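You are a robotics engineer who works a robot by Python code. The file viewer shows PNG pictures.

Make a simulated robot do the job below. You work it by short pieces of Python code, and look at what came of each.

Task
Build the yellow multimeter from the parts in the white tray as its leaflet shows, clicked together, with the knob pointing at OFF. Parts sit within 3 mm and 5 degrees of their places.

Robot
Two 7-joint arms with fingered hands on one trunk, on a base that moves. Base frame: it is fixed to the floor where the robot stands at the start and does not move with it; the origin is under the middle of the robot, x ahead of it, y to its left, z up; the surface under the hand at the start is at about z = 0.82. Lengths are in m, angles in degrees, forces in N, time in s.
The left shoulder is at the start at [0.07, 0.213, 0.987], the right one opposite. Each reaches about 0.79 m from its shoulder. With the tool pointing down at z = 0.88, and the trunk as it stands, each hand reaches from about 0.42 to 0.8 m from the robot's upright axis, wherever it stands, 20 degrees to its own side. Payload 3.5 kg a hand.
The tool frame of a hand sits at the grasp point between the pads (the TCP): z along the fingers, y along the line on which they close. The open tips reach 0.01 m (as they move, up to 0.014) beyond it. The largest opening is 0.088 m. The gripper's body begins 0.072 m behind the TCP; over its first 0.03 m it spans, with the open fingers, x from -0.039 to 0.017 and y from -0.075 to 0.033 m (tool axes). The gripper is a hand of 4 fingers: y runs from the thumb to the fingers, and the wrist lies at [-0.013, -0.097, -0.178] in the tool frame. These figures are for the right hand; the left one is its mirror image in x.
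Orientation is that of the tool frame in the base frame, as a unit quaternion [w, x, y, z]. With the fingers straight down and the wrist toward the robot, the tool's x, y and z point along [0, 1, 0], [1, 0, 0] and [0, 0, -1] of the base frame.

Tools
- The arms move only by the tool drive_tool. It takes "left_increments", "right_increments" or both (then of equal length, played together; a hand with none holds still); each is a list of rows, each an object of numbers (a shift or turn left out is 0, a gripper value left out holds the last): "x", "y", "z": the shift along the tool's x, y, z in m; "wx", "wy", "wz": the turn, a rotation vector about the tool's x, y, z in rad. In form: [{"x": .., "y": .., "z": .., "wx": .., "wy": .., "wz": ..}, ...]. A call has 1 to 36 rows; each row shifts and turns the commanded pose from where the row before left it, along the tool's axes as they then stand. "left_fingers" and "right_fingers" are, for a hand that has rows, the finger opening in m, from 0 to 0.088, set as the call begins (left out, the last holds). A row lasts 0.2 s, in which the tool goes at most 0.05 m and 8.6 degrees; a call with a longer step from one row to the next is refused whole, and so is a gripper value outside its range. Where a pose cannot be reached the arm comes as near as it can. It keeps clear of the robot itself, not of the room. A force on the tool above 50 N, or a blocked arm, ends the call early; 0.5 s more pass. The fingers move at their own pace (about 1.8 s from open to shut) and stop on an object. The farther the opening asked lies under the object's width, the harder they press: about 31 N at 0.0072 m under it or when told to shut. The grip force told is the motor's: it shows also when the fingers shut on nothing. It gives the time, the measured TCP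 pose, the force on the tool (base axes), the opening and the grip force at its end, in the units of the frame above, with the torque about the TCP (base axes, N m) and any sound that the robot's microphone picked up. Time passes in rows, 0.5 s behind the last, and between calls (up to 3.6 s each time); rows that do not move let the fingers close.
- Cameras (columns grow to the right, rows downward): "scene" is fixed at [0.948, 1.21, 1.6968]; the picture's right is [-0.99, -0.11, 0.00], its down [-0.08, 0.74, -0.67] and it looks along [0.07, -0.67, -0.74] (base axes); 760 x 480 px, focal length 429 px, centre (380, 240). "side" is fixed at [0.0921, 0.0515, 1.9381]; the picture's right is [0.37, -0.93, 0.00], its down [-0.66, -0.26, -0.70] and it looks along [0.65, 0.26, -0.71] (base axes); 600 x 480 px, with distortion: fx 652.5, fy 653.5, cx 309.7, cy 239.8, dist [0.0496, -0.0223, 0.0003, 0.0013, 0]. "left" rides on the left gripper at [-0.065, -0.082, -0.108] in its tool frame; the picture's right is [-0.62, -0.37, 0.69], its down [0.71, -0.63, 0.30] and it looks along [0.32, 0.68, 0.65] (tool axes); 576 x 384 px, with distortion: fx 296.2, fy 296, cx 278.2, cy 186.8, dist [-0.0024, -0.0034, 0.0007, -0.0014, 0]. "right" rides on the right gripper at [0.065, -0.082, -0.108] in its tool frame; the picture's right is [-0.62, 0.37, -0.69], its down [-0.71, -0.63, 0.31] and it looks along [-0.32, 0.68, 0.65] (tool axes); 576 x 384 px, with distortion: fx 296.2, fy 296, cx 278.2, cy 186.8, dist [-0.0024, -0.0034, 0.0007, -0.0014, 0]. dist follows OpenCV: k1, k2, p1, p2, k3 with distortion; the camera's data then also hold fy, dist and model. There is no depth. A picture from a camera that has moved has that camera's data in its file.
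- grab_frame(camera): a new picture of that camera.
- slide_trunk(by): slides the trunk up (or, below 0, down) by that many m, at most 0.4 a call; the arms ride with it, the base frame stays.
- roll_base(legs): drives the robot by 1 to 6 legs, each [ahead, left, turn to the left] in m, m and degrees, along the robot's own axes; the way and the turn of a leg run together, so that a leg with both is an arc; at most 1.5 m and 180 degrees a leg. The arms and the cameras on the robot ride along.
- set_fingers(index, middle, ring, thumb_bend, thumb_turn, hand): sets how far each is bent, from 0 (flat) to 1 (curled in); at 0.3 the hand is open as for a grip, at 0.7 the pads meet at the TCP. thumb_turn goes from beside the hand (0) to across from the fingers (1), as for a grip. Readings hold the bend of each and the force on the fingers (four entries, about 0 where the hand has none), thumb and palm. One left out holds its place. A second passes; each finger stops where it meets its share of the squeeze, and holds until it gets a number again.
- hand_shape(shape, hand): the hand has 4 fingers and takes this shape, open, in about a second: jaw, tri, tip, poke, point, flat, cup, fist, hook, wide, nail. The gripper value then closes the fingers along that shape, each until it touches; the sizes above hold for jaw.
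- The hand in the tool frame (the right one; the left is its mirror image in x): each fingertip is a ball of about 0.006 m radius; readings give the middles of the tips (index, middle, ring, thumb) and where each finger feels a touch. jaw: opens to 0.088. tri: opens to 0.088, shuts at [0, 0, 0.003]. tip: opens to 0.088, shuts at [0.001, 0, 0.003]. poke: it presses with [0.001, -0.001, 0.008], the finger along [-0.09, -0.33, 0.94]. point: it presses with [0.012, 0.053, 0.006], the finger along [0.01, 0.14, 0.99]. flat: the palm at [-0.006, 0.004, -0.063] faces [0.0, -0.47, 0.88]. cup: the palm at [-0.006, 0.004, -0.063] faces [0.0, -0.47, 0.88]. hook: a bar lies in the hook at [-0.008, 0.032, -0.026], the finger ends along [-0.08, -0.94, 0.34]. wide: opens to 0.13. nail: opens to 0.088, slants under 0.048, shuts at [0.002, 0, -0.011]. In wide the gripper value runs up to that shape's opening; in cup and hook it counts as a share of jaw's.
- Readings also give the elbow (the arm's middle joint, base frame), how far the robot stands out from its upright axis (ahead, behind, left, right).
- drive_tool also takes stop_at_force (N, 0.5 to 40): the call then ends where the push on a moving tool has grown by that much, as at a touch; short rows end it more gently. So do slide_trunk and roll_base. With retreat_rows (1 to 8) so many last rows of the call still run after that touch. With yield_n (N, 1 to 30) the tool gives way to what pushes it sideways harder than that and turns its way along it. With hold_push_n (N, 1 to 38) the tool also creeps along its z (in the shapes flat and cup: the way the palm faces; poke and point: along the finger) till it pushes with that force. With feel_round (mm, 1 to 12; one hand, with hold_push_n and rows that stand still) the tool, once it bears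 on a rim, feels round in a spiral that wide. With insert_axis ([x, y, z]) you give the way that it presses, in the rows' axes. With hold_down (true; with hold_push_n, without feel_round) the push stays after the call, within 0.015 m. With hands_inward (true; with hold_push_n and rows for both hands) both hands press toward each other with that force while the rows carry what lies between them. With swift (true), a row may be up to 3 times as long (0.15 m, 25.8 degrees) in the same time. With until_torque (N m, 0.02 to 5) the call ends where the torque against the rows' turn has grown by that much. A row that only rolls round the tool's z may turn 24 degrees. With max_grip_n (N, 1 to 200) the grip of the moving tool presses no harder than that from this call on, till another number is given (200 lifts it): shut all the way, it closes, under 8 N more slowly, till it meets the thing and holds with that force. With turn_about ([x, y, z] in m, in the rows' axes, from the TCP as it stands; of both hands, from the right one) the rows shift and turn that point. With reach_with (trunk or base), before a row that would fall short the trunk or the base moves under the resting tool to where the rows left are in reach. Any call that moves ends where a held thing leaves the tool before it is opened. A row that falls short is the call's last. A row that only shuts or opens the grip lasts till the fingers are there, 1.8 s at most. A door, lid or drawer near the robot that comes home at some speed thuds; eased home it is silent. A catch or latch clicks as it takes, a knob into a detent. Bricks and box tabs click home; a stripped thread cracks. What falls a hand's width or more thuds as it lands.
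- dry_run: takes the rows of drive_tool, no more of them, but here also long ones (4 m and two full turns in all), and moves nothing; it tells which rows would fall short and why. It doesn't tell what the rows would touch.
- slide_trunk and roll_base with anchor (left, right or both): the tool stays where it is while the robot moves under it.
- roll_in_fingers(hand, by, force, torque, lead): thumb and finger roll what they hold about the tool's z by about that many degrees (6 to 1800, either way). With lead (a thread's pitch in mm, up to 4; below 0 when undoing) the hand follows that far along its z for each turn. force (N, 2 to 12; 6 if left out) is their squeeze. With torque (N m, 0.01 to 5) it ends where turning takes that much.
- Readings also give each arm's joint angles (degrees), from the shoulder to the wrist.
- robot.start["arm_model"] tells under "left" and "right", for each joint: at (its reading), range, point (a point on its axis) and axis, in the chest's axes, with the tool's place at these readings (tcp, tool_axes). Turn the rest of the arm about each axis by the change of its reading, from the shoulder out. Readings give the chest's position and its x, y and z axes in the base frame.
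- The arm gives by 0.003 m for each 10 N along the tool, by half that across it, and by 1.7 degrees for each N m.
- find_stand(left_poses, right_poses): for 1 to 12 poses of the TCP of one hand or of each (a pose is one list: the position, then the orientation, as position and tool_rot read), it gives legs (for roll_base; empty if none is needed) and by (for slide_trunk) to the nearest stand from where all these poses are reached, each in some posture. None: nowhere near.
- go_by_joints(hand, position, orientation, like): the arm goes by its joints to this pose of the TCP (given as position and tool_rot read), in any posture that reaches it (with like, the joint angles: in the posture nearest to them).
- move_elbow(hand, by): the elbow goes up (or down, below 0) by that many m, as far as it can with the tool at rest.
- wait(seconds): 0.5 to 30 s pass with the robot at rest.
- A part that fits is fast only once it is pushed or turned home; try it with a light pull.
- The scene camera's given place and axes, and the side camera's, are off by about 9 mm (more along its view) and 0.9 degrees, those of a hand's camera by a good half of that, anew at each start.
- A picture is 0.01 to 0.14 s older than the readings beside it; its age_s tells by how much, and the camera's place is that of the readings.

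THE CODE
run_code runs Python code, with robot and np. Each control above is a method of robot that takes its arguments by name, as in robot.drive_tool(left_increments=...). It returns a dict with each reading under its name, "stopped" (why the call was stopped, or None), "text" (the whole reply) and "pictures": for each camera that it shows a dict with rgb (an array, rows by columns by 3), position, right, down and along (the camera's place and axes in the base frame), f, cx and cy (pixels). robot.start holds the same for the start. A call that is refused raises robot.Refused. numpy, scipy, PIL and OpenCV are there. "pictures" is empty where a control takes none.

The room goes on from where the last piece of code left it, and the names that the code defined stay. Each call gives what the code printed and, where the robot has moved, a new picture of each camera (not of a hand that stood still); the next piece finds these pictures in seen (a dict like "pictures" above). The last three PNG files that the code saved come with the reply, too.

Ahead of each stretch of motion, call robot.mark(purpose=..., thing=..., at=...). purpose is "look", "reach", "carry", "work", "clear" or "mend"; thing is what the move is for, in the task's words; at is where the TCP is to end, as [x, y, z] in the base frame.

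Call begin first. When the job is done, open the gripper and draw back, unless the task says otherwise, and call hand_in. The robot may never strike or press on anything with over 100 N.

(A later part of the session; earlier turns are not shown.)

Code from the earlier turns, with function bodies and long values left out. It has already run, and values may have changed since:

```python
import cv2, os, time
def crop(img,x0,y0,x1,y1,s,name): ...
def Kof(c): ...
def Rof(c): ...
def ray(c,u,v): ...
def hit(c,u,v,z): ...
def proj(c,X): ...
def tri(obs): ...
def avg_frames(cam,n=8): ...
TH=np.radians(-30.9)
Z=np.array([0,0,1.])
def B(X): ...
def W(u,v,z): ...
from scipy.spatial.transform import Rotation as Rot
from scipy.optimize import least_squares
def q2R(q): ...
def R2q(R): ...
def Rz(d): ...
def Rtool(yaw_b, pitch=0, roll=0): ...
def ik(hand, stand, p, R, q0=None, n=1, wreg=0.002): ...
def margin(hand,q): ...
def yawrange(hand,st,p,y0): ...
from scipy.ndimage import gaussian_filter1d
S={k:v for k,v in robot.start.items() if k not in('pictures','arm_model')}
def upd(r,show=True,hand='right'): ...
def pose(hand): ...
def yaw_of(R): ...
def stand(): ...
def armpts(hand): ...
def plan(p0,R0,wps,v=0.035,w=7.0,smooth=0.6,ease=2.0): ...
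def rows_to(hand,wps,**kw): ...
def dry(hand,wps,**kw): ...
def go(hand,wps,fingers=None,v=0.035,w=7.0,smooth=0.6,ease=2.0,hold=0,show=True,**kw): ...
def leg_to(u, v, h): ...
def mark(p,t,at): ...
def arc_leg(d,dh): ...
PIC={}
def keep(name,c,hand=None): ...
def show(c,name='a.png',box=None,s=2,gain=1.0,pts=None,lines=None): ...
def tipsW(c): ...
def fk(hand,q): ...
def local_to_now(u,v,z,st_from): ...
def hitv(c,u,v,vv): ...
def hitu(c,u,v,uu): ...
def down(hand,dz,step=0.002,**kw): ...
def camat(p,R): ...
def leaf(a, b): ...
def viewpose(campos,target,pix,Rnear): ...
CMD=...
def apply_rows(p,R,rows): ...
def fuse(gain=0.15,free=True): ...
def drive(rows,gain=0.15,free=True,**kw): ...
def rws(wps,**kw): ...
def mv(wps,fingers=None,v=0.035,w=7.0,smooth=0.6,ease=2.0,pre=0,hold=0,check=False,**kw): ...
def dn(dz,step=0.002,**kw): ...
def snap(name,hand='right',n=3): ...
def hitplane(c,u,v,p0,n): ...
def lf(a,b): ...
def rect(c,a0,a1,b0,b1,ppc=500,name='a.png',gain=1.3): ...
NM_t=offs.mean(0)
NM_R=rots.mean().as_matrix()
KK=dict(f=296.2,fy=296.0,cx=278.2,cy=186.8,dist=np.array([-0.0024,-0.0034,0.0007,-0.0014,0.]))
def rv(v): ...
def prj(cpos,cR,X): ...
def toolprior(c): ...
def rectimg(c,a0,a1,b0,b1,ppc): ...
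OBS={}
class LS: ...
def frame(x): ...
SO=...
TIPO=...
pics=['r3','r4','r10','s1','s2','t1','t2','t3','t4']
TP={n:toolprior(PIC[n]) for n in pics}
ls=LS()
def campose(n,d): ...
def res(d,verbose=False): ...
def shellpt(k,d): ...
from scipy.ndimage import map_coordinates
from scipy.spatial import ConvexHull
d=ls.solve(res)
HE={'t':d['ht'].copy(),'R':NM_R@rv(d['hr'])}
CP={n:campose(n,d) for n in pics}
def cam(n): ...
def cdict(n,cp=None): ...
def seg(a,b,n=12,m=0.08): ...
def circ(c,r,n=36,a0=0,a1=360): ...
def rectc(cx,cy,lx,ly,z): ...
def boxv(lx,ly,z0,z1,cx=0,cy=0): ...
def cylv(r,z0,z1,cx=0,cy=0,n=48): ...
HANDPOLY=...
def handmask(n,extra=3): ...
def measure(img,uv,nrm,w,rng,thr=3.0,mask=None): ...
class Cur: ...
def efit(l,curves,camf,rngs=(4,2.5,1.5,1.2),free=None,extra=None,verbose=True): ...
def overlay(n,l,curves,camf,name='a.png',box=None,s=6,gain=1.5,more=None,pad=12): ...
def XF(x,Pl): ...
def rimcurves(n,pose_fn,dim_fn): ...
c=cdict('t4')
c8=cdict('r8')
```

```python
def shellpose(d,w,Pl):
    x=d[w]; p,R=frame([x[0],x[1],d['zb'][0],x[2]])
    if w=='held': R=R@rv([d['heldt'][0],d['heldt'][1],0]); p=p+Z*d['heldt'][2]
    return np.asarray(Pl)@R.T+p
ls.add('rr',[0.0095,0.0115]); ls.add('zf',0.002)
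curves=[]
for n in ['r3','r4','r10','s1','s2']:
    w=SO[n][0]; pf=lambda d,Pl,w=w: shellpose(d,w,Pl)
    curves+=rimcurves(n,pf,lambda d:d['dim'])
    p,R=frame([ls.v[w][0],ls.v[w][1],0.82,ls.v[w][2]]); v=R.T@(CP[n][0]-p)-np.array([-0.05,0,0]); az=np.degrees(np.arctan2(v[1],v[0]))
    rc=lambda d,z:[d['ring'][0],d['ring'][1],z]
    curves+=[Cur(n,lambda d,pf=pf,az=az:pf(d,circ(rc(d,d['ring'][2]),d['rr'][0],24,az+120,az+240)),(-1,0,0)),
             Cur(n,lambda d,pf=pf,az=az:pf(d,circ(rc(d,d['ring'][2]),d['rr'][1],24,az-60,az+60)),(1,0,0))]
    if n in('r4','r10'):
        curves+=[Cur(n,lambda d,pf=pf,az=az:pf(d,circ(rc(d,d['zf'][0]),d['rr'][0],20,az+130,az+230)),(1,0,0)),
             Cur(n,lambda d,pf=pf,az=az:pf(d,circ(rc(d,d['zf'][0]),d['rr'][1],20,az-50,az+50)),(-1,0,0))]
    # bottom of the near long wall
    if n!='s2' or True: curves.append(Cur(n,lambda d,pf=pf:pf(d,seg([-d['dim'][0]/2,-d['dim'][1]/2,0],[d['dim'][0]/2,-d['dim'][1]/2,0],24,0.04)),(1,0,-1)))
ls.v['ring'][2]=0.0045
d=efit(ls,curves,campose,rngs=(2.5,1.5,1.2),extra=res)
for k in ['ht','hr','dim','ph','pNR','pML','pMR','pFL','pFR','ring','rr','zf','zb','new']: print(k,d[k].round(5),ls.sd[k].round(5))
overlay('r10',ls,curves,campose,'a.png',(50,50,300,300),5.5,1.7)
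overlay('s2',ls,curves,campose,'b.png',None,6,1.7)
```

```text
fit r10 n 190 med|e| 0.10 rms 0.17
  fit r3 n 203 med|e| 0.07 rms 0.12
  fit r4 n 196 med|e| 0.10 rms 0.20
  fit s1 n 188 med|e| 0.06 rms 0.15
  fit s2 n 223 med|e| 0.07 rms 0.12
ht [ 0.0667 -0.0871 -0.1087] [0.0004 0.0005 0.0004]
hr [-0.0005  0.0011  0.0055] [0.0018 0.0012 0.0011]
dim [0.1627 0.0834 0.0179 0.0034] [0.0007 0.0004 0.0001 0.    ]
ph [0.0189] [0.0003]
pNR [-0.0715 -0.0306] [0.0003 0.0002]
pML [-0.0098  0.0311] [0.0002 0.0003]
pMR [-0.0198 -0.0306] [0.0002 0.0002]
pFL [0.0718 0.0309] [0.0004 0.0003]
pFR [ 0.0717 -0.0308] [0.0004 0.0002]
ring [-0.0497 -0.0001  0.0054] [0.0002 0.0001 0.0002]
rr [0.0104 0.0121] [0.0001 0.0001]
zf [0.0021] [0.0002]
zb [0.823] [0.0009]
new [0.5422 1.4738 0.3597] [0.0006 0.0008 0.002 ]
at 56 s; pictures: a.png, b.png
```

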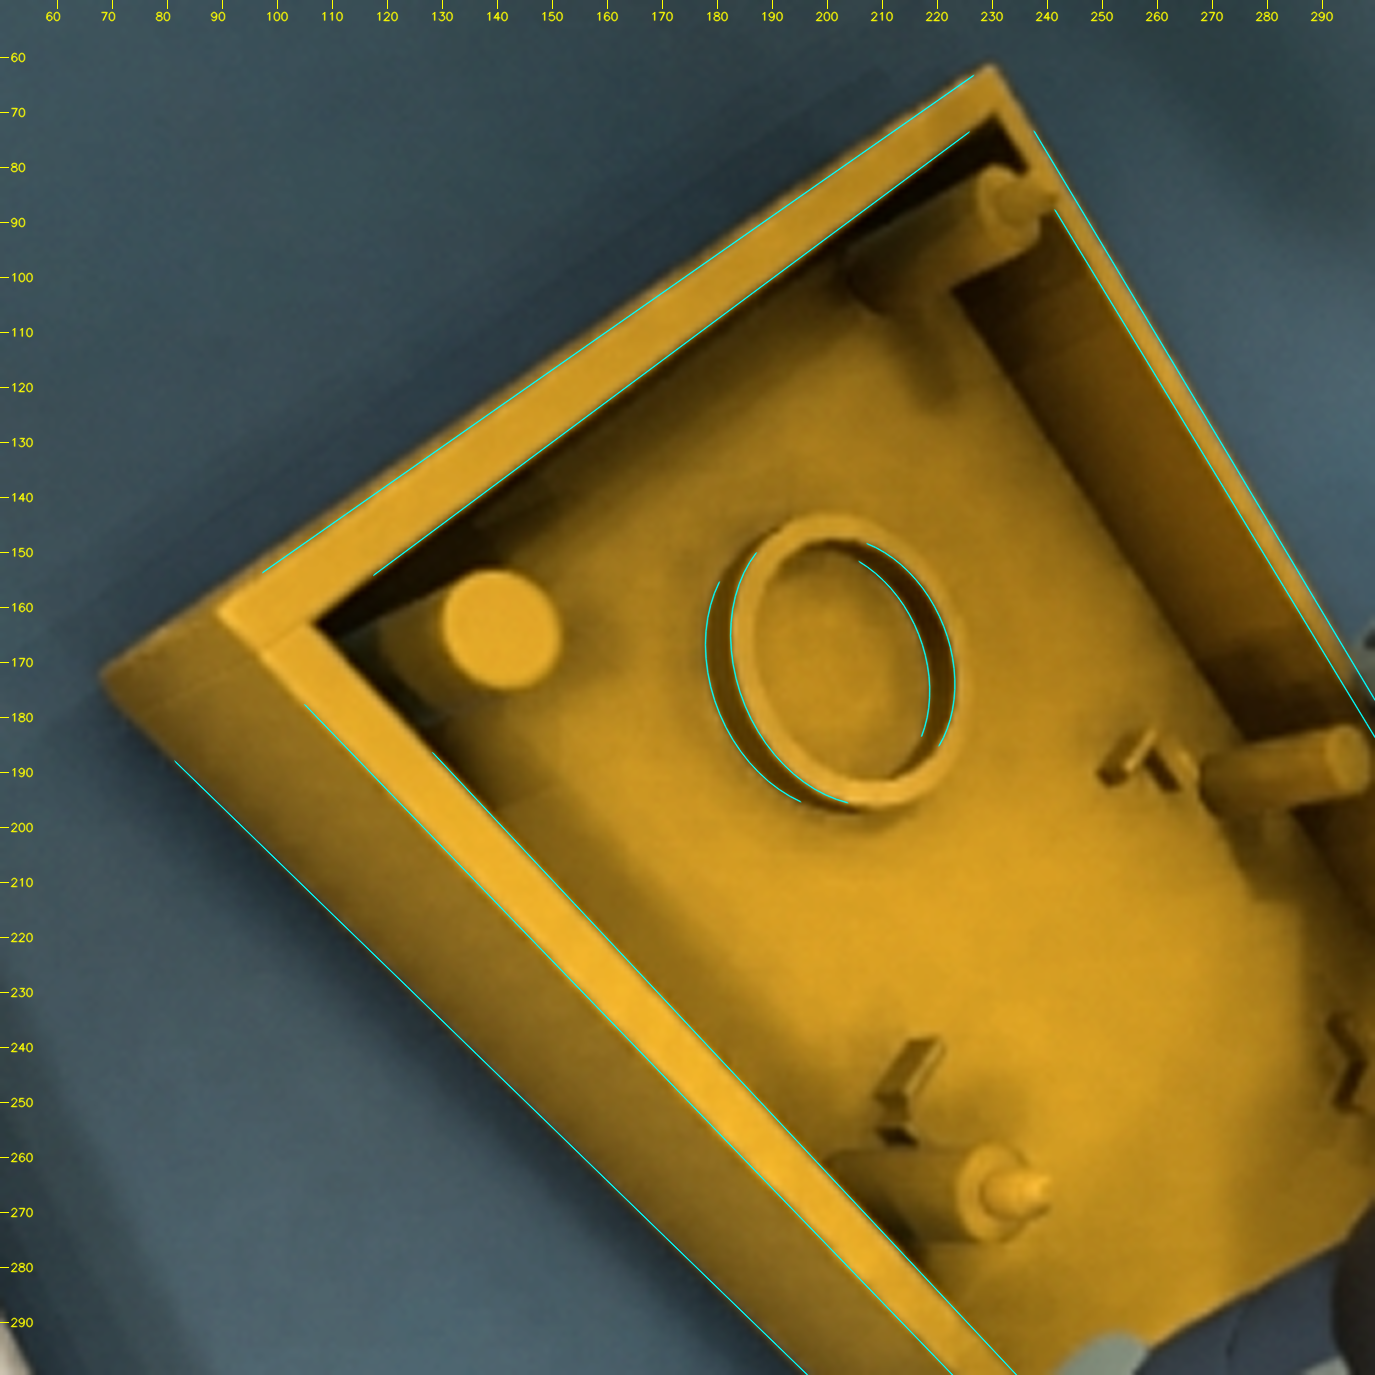

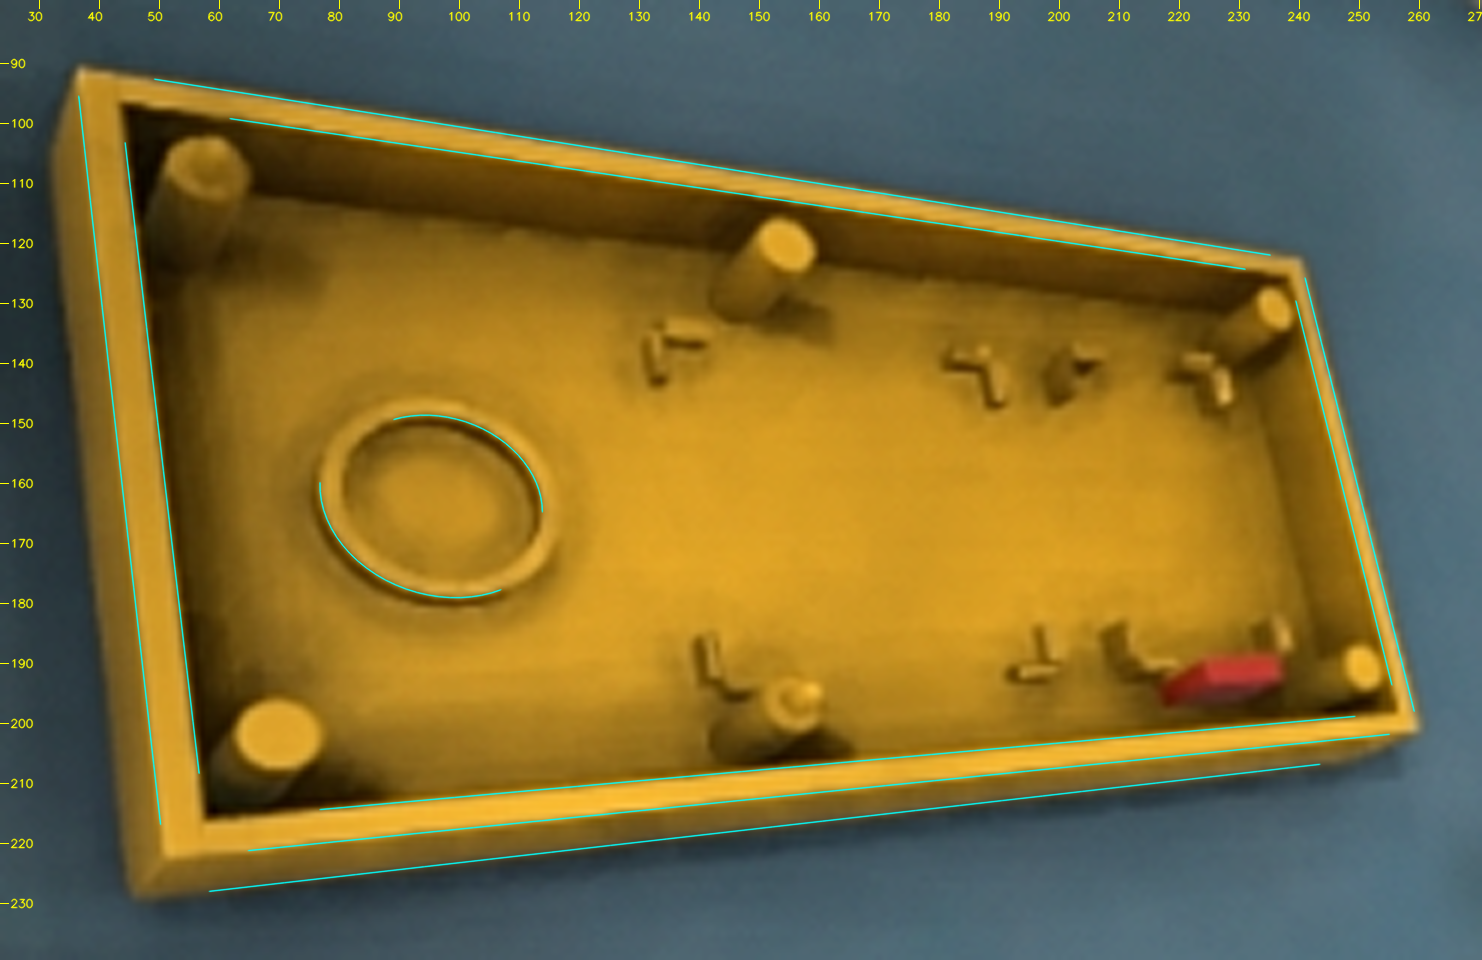

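```python
def res2(d): return np.r_[res(d),(d['pFL'][0]+d['pFR'][0]-2*d['pNR'][0])/4/0.0001-0.072/0.0001]
d=efit(ls,curves,campose,rngs=(1.2,),extra=res2,verbose=False)
for k in ['ht','hr','dim','ph','pNR','pML','pMR','pFL','pFR','ring','rr','zf','zb','new']: print(k,d[k].round(5),ls.sd[k].round(5))
HE={'t':d['ht'].copy(),'R':NM_R@rv(d['hr'])}; CP={n:campose(n,d) for n in pics}
SH=dict(dim=d['dim'].copy(),zb=d['zb'][0],x=d['new'].copy())
fixed=lambda n,d: cam(n)
def freecam(l,names,sp=0.0005,sr=0.08):
    for n in names: l.add('dp'+n,[0,0,0],sp); l.add('dr'+n,[0,0,0],np.radians(sr))
    base={n:cam(n) for n in names}
    def f(n,d):
        if n not in base: return cam(n)
        p,R=base[n]; Rr=rv(d['dr'+n]); tp=p-R@HE['R'].T@HE['t']
        return tp+d['dp'+n]+Rr@(p-tp),Rr@R
    return f
l=LS(); l.add('x',[0.5362,1.0546,0.825,0],[.01,.01,.004,1e-4]); l.add('s',[0.0098,0.008],[.002,.003])
cf=freecam(l,['r8'])
cs=[Cur(n,lambda d:XF(d['x'],cylv(d['s'][0],0,d['s'][1])),(-.4,-.4,-.2),hull=True,mask=None) for n in('t4','r8')]
dot={'t4':(79.6,326.2),'r8':(11.6,226)}
ex=lambda d: np.concatenate([(prj(*cf(n,d),XF(d['x'],[[0,0,d['s'][1]]]))[0]-dot[n])/0.15 for n in dot])
d=efit(l,cs,cf,extra=ex); print(d,l.sd)
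overlay('t4',l,cs,cf,'a.png',None,12,1.5)
c=cdict('t4')
for nm,uv,z in [('zebra1',(113,283),.836),('zebra1',(163,349),.836),('riser',(43.5,350),.832),('riser',(9,376),.832),('fuse',(5,283),.836)]: print(nm,B(hit(c,*uv,z)))
```

```text
ht [ 0.0667 -0.087  -0.1086] [0.0004 0.0005 0.0004]
hr [-0.0005  0.0013  0.0056] [0.0018 0.0012 0.0011]
dim [0.1634 0.0838 0.0179 0.0034] [0.0003 0.0002 0.0001 0.    ]
ph [0.0189] [0.0003]
pNR [-0.0718 -0.0307] [0.0002 0.0002]
pML [-0.0098  0.0313] [0.0002 0.0002]
pMR [-0.0198 -0.0307] [0.0002 0.0002]
pFL [0.0722 0.031 ] [0.0002 0.0002]
pFR [ 0.0721 -0.0309] [0.0002 0.0002]
ring [-0.0499 -0.0001  0.0054] [0.0001 0.0001 0.0002]
rr [0.0105 0.0121] [0.0001 0.0001]
zf [0.0021] [0.0002]
zb [0.8223] [0.0006]
new [0.5425 1.4744 0.3597] [0.0005 0.0006 0.002 ]
  fit r8 n 23 med|e| 0.05 rms 0.10
  fit t4 n 54 med|e| 0.09 rms 0.20
{'x': array([ 0.5365,  1.0552,  0.8272, -0.    ]), 's': array([0.0098, 0.0083]), 'dpr8': array([ 0.0007, -0.0002,  0.    ]), 'drr8': array([-0.0005, -0.0014,  0.0001])} {'x': array([0.0002, 0.0002, 0.0016, 0.0001]), 's': array([0.0001, 0.0006]), 'dpr8': array([0.0003, 0.0005, 0.0005]), 'drr8': array([0.0013, 0.0011, 0.0014])}
zebra1 [0.5611 1.0637 0.836 ]
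zebra1 [0.562  1.0119 0.836 ]
riser [0.5198 1.0563 0.832 ]
riser [0.5049 1.0563 0.832 ]
fuse [0.5235 1.0947 0.836 ]
at 56 s; pictures: a.png
```

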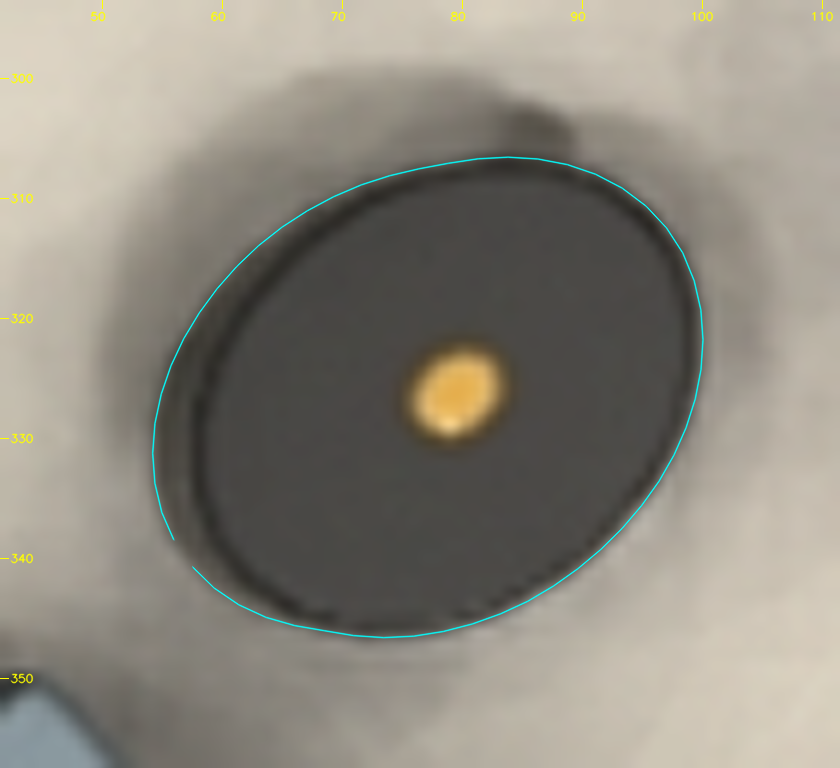

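```python
mark('reach','buzzer',W(0.5365,1.0552,0.836))
mv([(W(0.5365,1.0552,0.862),Rtool(85))],fingers=0.030,check=True)
print(S['right_fingertips'],S['right_joint angles'],armpts('right')[3])
c=snap('b1'); show(c,'a.png',s=2.5,gain=1.3)
```

```text
t 59.2 stop None | right B [0.5348 1.0542 0.8615] yaw 85.3 F [0.0, 0.3, 0.1] w 0.0317 gf 0.1
    right joints allow a turn about the tool's z of: [80.0, -110.0]
   cmd [0.5365 1.0552 0.862 ] meas-cmd mm [-1.7 -1.  -0.5] deg [0.22 0.05 0.26] chest z 1.2042
[[0.0003, 0.0205, 0.0034], [-0.0078, -0.0024, -0.0394], [-0.0212, -0.0065, -0.0451], [-0.0003, -0.0224, 0.0029]] [120.4, 72.7, 26.7, 112.9, 26.9, -20.4, -128.7] [0.3686 0.821  1.2327]
at 59 s; pictures: scene, right, side, a.png
```

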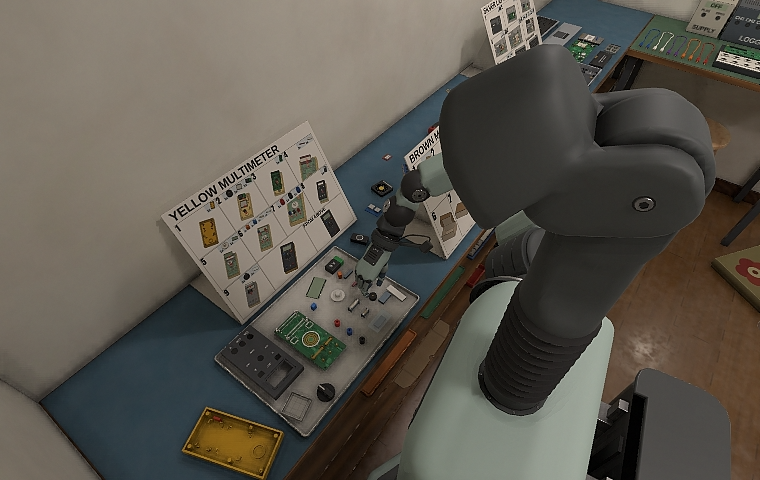

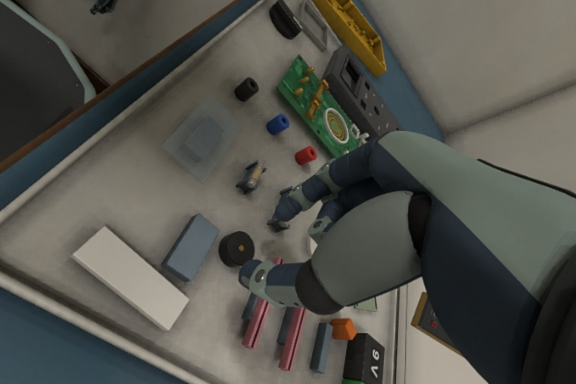

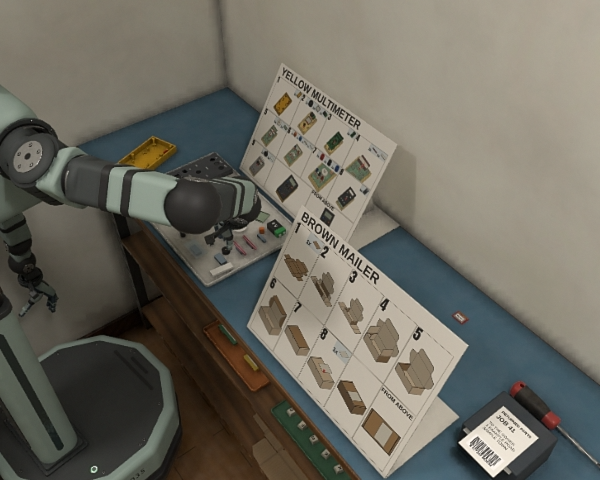

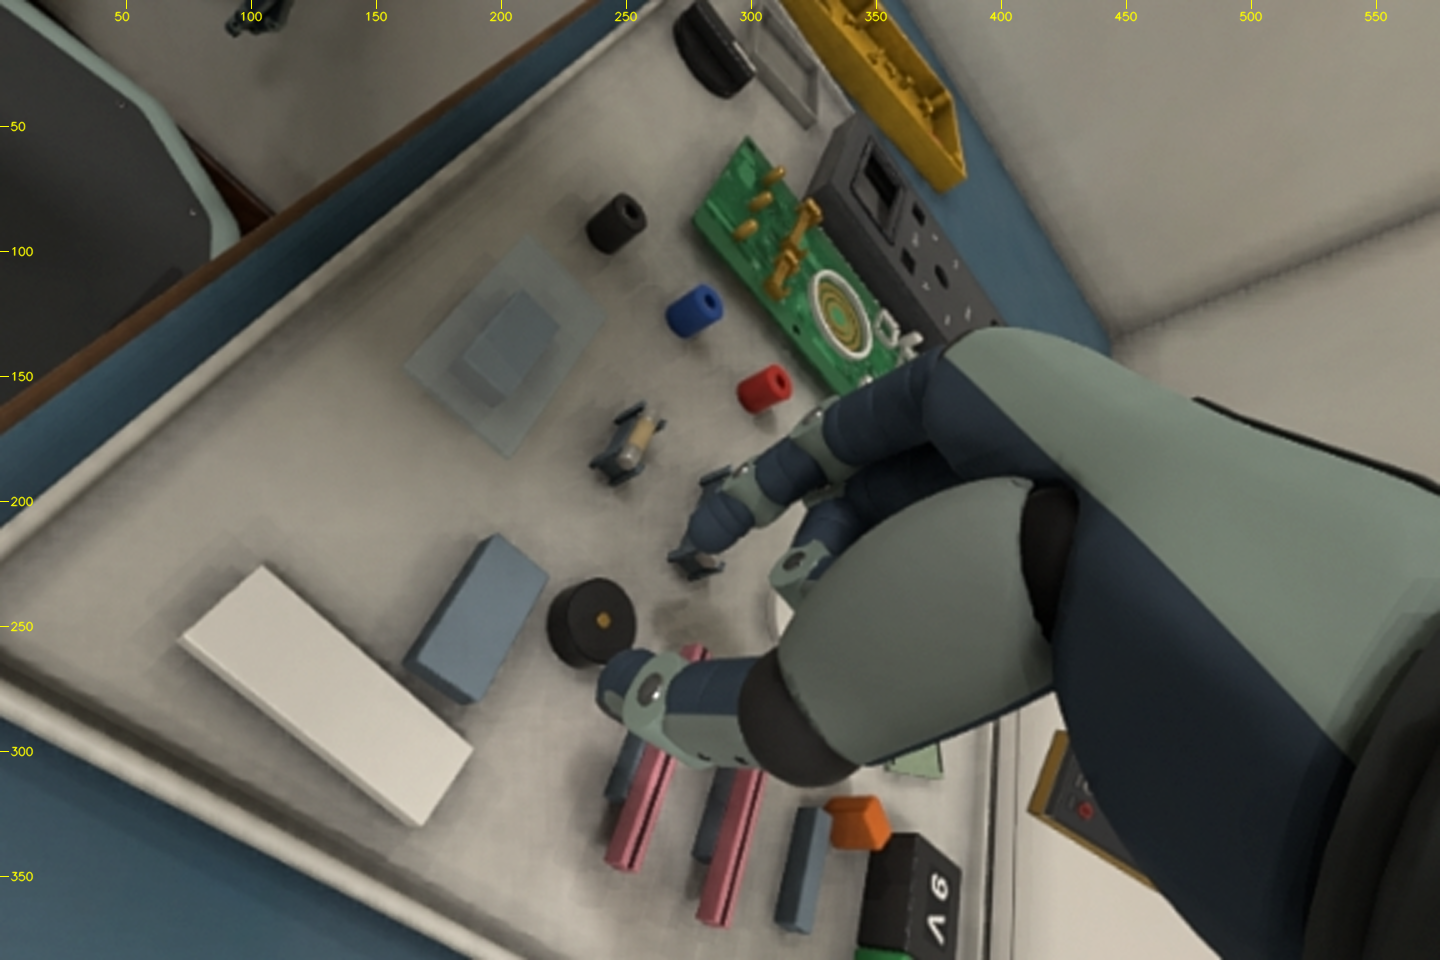

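```python
show(PIC['b1'],'a.png',(150,190,310,300),9,1.8)
show(PIC['b1'],'b.png',(220,250,400,384),8,1.8)
show(PIC['t4'],'c.png',(135,105,285,280),8,1.5)
```

```text
at 59 s; pictures: a.png, b.png, c.png
```

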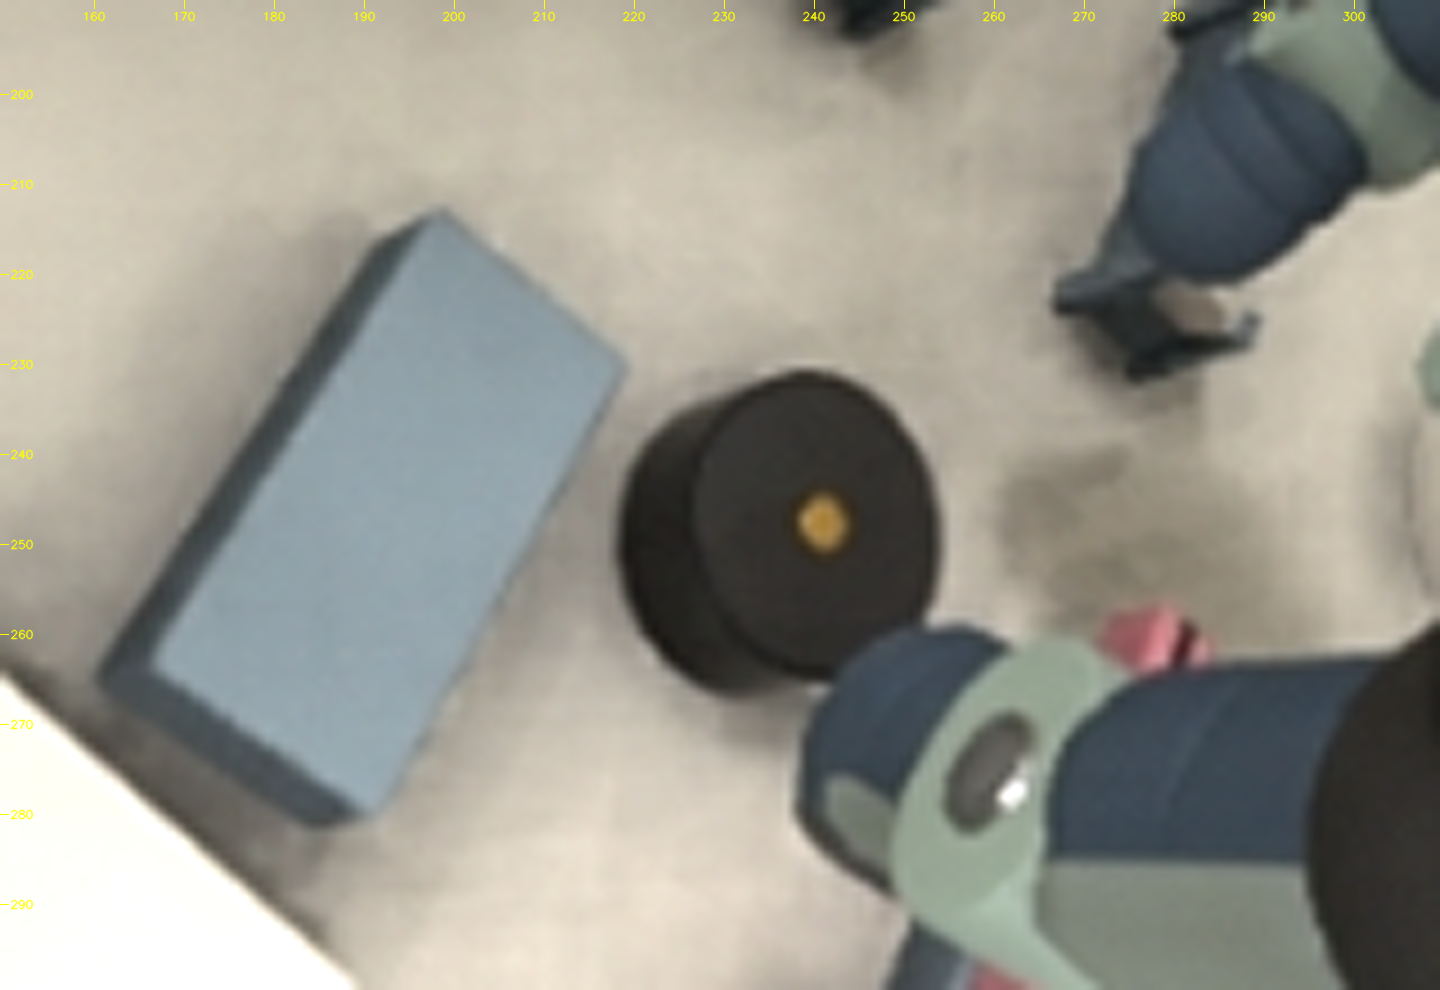

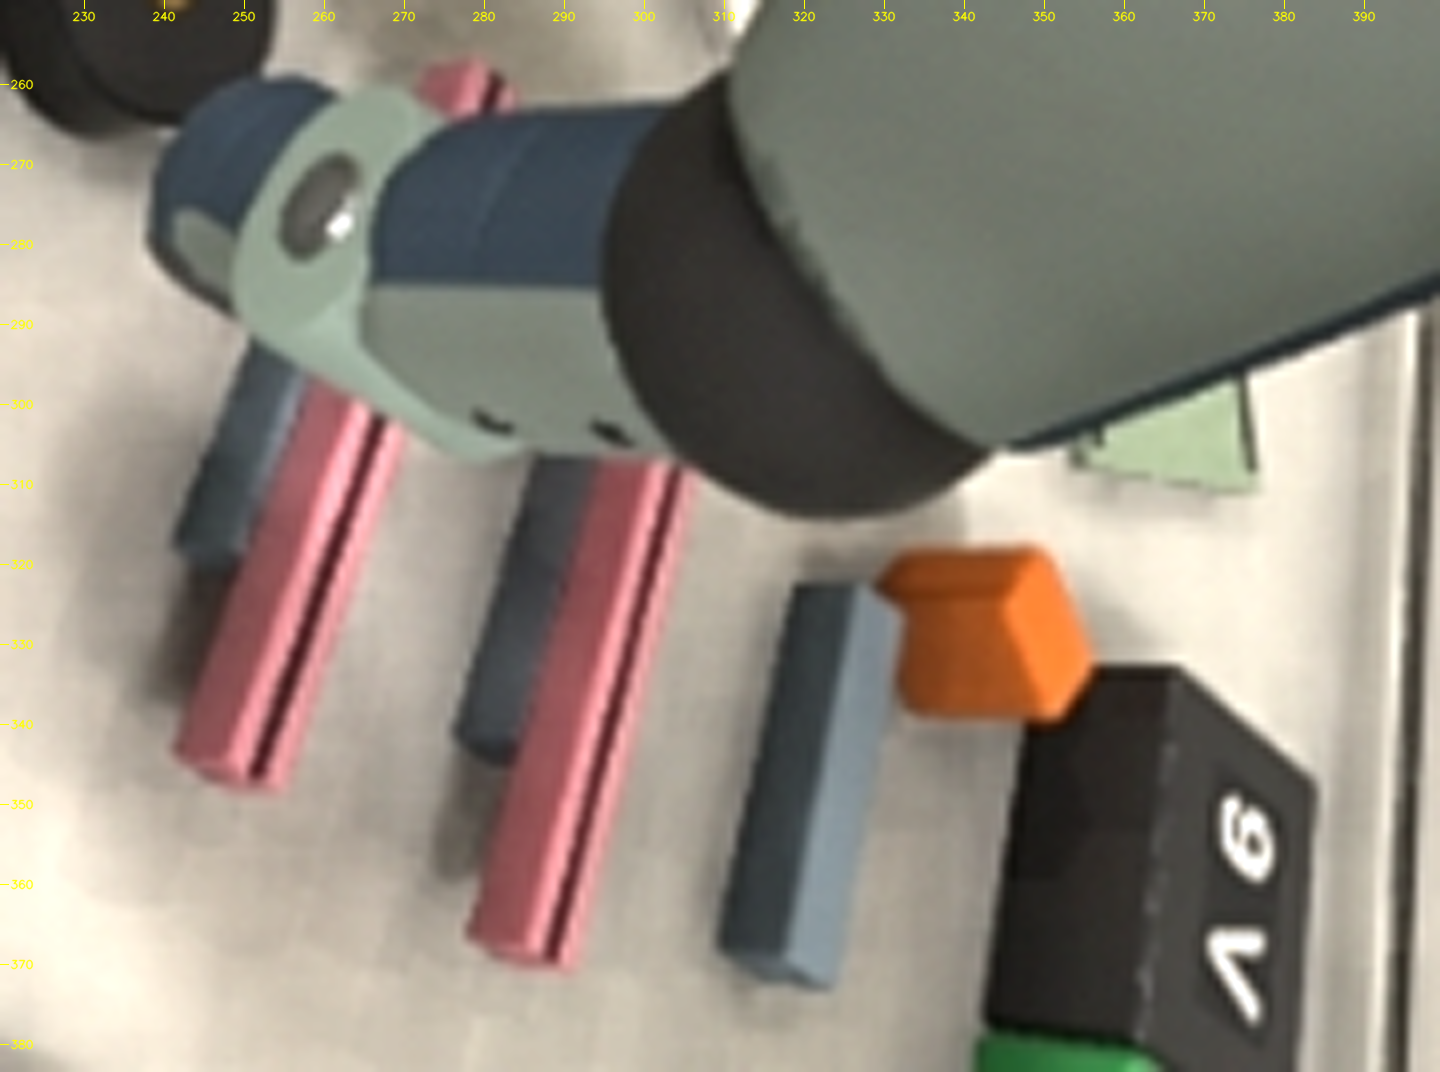

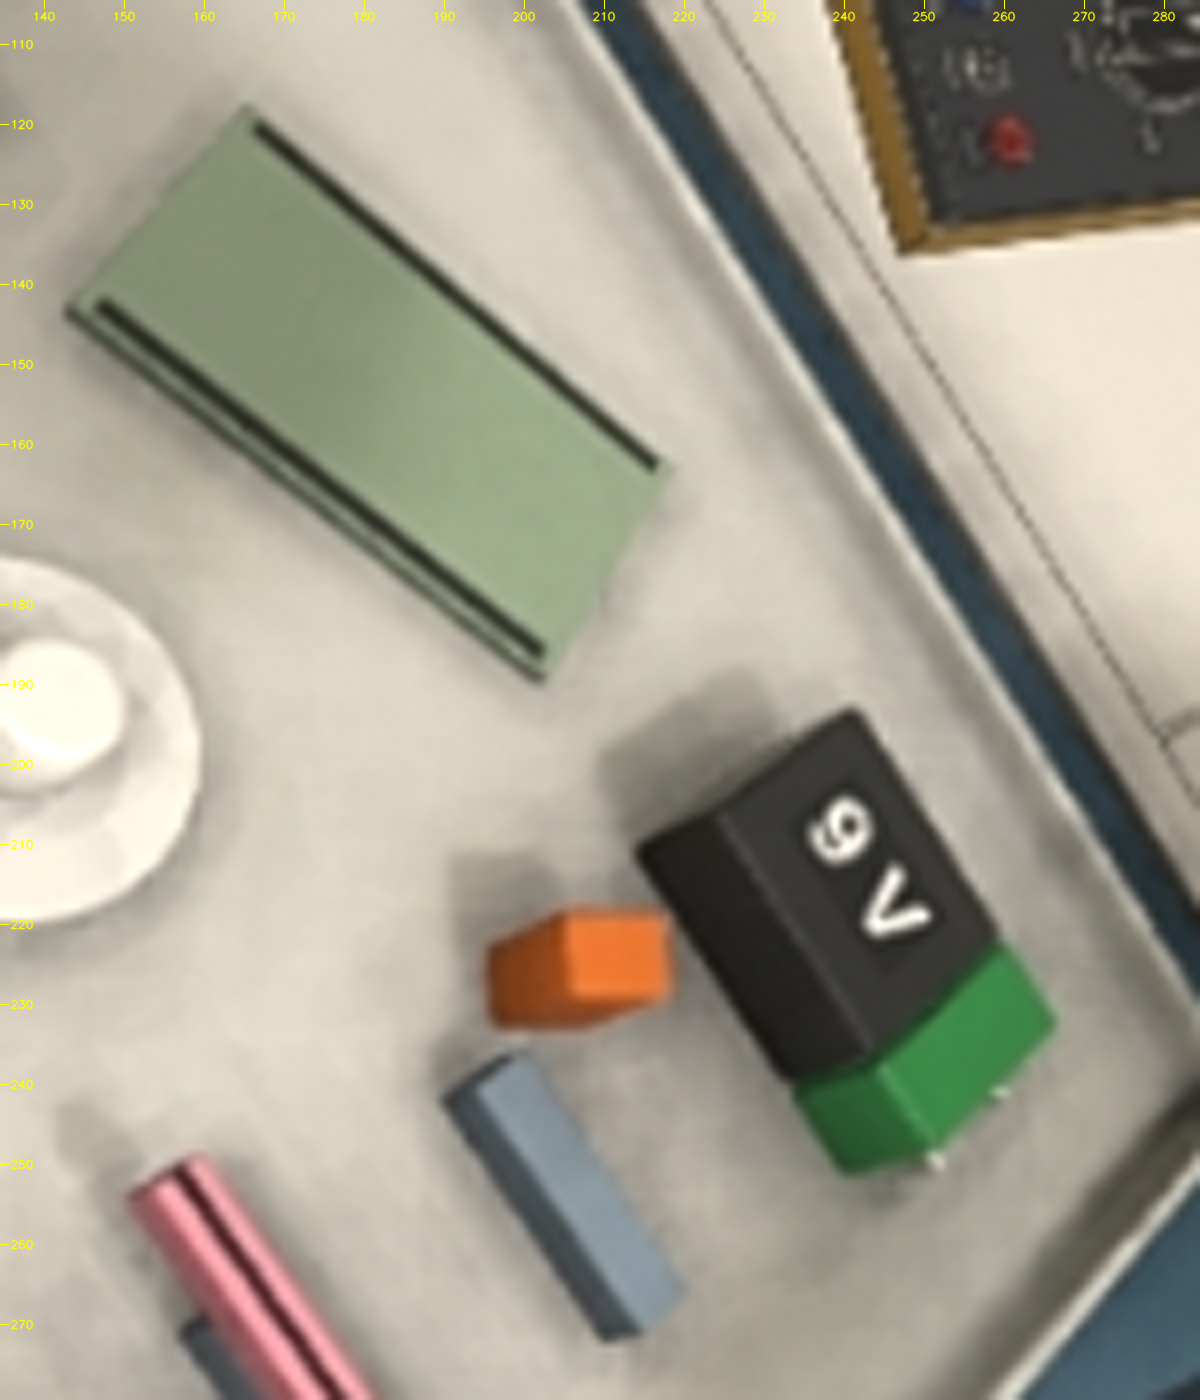

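```python
newobs=dict(bdot={'b1':(241,247.6),'t4':(79.6,326.2),'r8':(11.6,226)},ris1={'b1':(219.5,230),'t4':(44.3,350.3)},ris2={'b1':(198.5,212.5),'t4':(9.3,376.8)},
 z1={'b1':(251.7,347),'t4':(166,346.3)},z2={'b1':(288.5,370),'t4':(199,311.3)},bat={'b1':(384.3,347.3),'t4':(241.3,192.8),'r8':(106.5,340.2)},lcd={'b1':(376,308.3),'t4':(216.5,163),'r8':(131.7,318.5)},
 lcd2={'t4':(147,142.3),'r8':(138.8,262)},lcd3={'t4':(166.5,120.2),'r8':(157.5,274.3)})
for n in ('b1','r8'):
    pics.append(n); TP[n]=toolprior(PIC[n]); ls.add('dp'+n,[0,0,0],0.0005); ls.add('dr'+n,[0,0,0],np.radians(0.08))
for k,o in newobs.items(): OBS[k]=o; ls.add(k,tri([(cdict(n),*uv) for n,uv in o.items()])[0])
t=time.time()
d=efit(ls,curves,campose,rngs=(1.2,),extra=res2,verbose=False); res(d,True); print(time.time()-t)
for k in ['ht','hr','dim','zb','new']: print(k,d[k].round(5),ls.sd[k].round(5))
for k in newobs: print(k,B(d[k]))
for n in pics:
    print(n,(B(d['dp'+n])*1e3).round(1),np.degrees(B(d['dr'+n])).round(2),'true-cmd',(B(TP[n][0]+d['dp'+n]-PIC[n]['cp'])*1e3).round(1) if 'cp' in PIC[n] else '')
HE={'t':d['ht'].copy(),'R':NM_R@rv(d['hr'])}; CP.update({n:campose(n,d) for n in pics})
SH=dict(dim=d['dim'].copy(),zb=d['zb'][0],x=d['new'].copy())
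l=LS(); l.add('x',[0.5362,1.0546,0.825,0],[.01,.01,.004,1e-4]); l.add('s',[0.0098,0.009],[.002,.003])
cs=[Cur(n,lambda d:XF(d['x'],cylv(d['s'][0],0,d['s'][1])),(-.4,-.4,-.2),hull=True) for n in('t4','r8','b1')]
d=efit(l,cs,fixed); print(d)
overlay('b1',l,cs,fixed,'a.png',None,12,1.5)
print('tips px',prj(HE['t'],HE['R'],PIC['b1']['tips'])[[0,3]])
```

```text
s2 0.35 0.94
s1 0.57 1.62
t1 0.32 0.73
r3 0.42 1.41
r4 0.71 2.2
r10 0.73 1.87
L3.5_0.5 t2 [ 0.1 -2. ]
tips [[0.4, 0.2], [-0.2, -0.3], [-0.1, -0.1], [-0.0, -0.7], [-0.2, -1.2], [-0.7, 0.4]]
16.208488702774048
ht [ 0.0668 -0.0868 -0.1087] [0.0003 0.0004 0.0004]
hr [-0.0019  0.0011  0.0054] [0.0016 0.0011 0.0011]
dim [0.1633 0.0837 0.018  0.0034] [0.0003 0.0002 0.0001 0.    ]
zb [0.8223] [0.0005]
new [0.5425 1.4743 0.3589] [0.0005 0.0005 0.0019]
bdot [0.5362 1.0546 0.8332]
ris1 [0.5195 1.0555 0.8318]
ris2 [0.5042 1.0556 0.8317]
z1 [0.5633 1.0118 0.838 ]
z2 [0.5924 1.0122 0.838 ]
bat [0.6812 1.0621 0.8411]
lcd [0.6872 1.0966 0.8272]
lcd2 [0.6369 1.1356 0.8293]
lcd3 [0.6648 1.1474 0.8283]
r3 [-0.1 -0.7  0.2] [ 0.02  0.02 -0.02] true-cmd 
r4 [ 0.1  0.8 -0.4] [ 0.03 -0.02  0.02] true-cmd 
r10 [ 0.   0.1 -0.2] [-0. -0.  0.] true-cmd 
s1 [-0.   0.2 -0.3] [ 0.01 -0.03 -0.01] true-cmd [-0.5 -0.  -0. ]
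s2 [ 0.2 -0.2  0.5] [-0.   -0.02 -0.02] true-cmd [-0.8  0.2  0.4]
t1 [-0.5  0.  -0.2] [0.05 0.06 0.04] true-cmd [ 0.5 -1.1 -0. ]
t2 [-0.  -0.1 -0.3] [-0.03  0.02  0.03] true-cmd [-0.2  1.  -2. ]
t3 [-0.   0.1  0.3] [ 0.06 -0.02 -0.03] true-cmd [ 1.7  1.5 -1.2]
t4 [-0.4 -0.4  0.6] [-0.01  0.01 -0.02] true-cmd [ 0.  -0.8 -0.5]
b1 [ 0.4  0.7 -0.3] [ 0.02 -0.01 -0.01] true-cmd [-0.6 -0.1 -0.6]
r8 [ 0.4 -0.4  0.2] [-0.04 -0.05  0.02] true-cmd 
  fit b1 n 37 med|e| 0.21 rms 0.28
  fit r8 n 23 med|e| 0.17 rms 0.21
  fit t4 n 54 med|e| 0.16 rms 0.26
{'x': array([ 0.5363,  1.0546,  0.8247, -0.    ]), 's': array([0.01  , 0.0084])}
tips px [[283.3917 210.8417]
 [252.6603 274.4904]]
at 59 s; pictures: a.png
```

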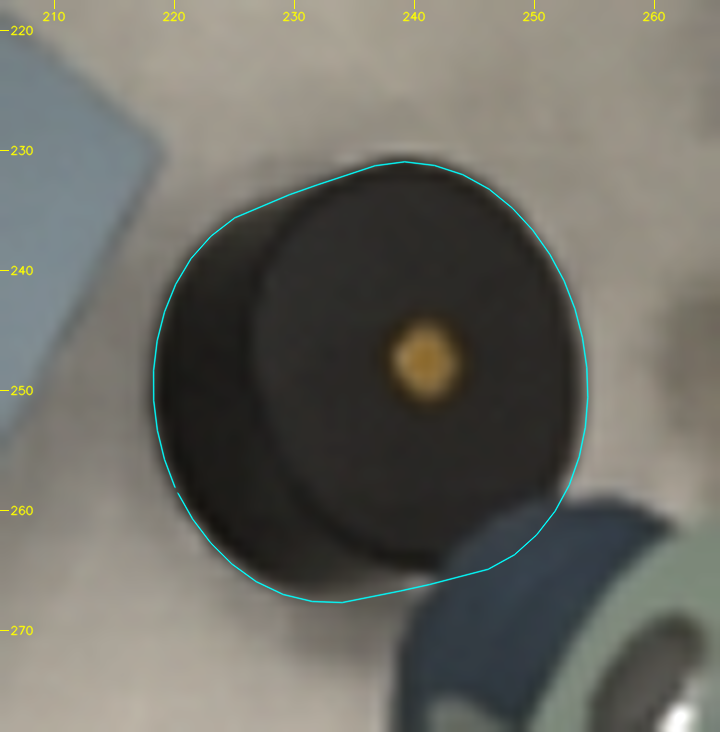

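```python
def toolof(cp):
    p,R=cp; Rt=R@HE['R'].T; return p-Rt@HE['t'],Rt
def sync(cp,rot=True):
    p,R=toolof(cp); print('   sync mm',(B(p-CMD['p'])*1e3).round(2),'deg',np.degrees(B(Rot.from_matrix(R@CMD['R'].T).as_rotvec())).round(2)); CMD['p']=p
    if rot: CMD['R']=R
def grip(w,f=None,n=1,**kw):
    if f is not None: kw['max_grip_n']=f
    r=drive([{}]*n,right_fingers=w,gain=0,**kw); print('   tips',S['right_fingertips'],'ff',S['right_finger forces']); return r
sync(CP['b1'])
ZT=0.825
R=Rtool(85); tg=W(0.5363,1.0546,ZT+0.0066)-R@np.array([0,-0.0007,0.0034])
mark('reach','buzzer',tg)
mv([(tg,R)],v=0.01,gain=0)
c=snap('b2')
grip(0.0,8)
c=snap('b3'); show(c,'a.png',(200,160,340,310),8,1.8)
```

```text
sync mm [-0.58 -0.07 -0.56] deg [0.16 0.01 0.12]
t 60.7 stop None | right B [0.5372 1.0556 0.8344] yaw 85.2 F [0.3, -0.2, -1.1] w 0.0317 gf 0.1
    right joints allow a turn about the tool's z of: [80.0, -120.0]
   cmd [0.5364 1.0553 0.835 ] meas-cmd mm [ 0.8  0.3 -0.6] deg [-0.11 -0.03  0.15] chest z 1.2042
t 62.4 stop None | right B [0.537  1.0553 0.835 ] yaw 85.2 F [0.6, 0.3, 0.8] w 0.0183 gf 7.8
    right joints allow a turn about the tool's z of: [80.0, -120.0]
   cmd [0.5364 1.0553 0.835 ] meas-cmd mm [0.6 0.  0. ] deg [-0.11 -0.03  0.15] chest z 1.2042
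   tips [[0.0011, 0.0138, 0.0033], [-0.007, -0.0034, -0.0437], [-0.0208, -0.006, -0.051], [-0.0001, -0.0151, 0.0021]] ff [6.6, 0.1, 0.0, 0.0, 6.5, 0.0]
at 62 s; pictures: scene, right, side, a.png
```

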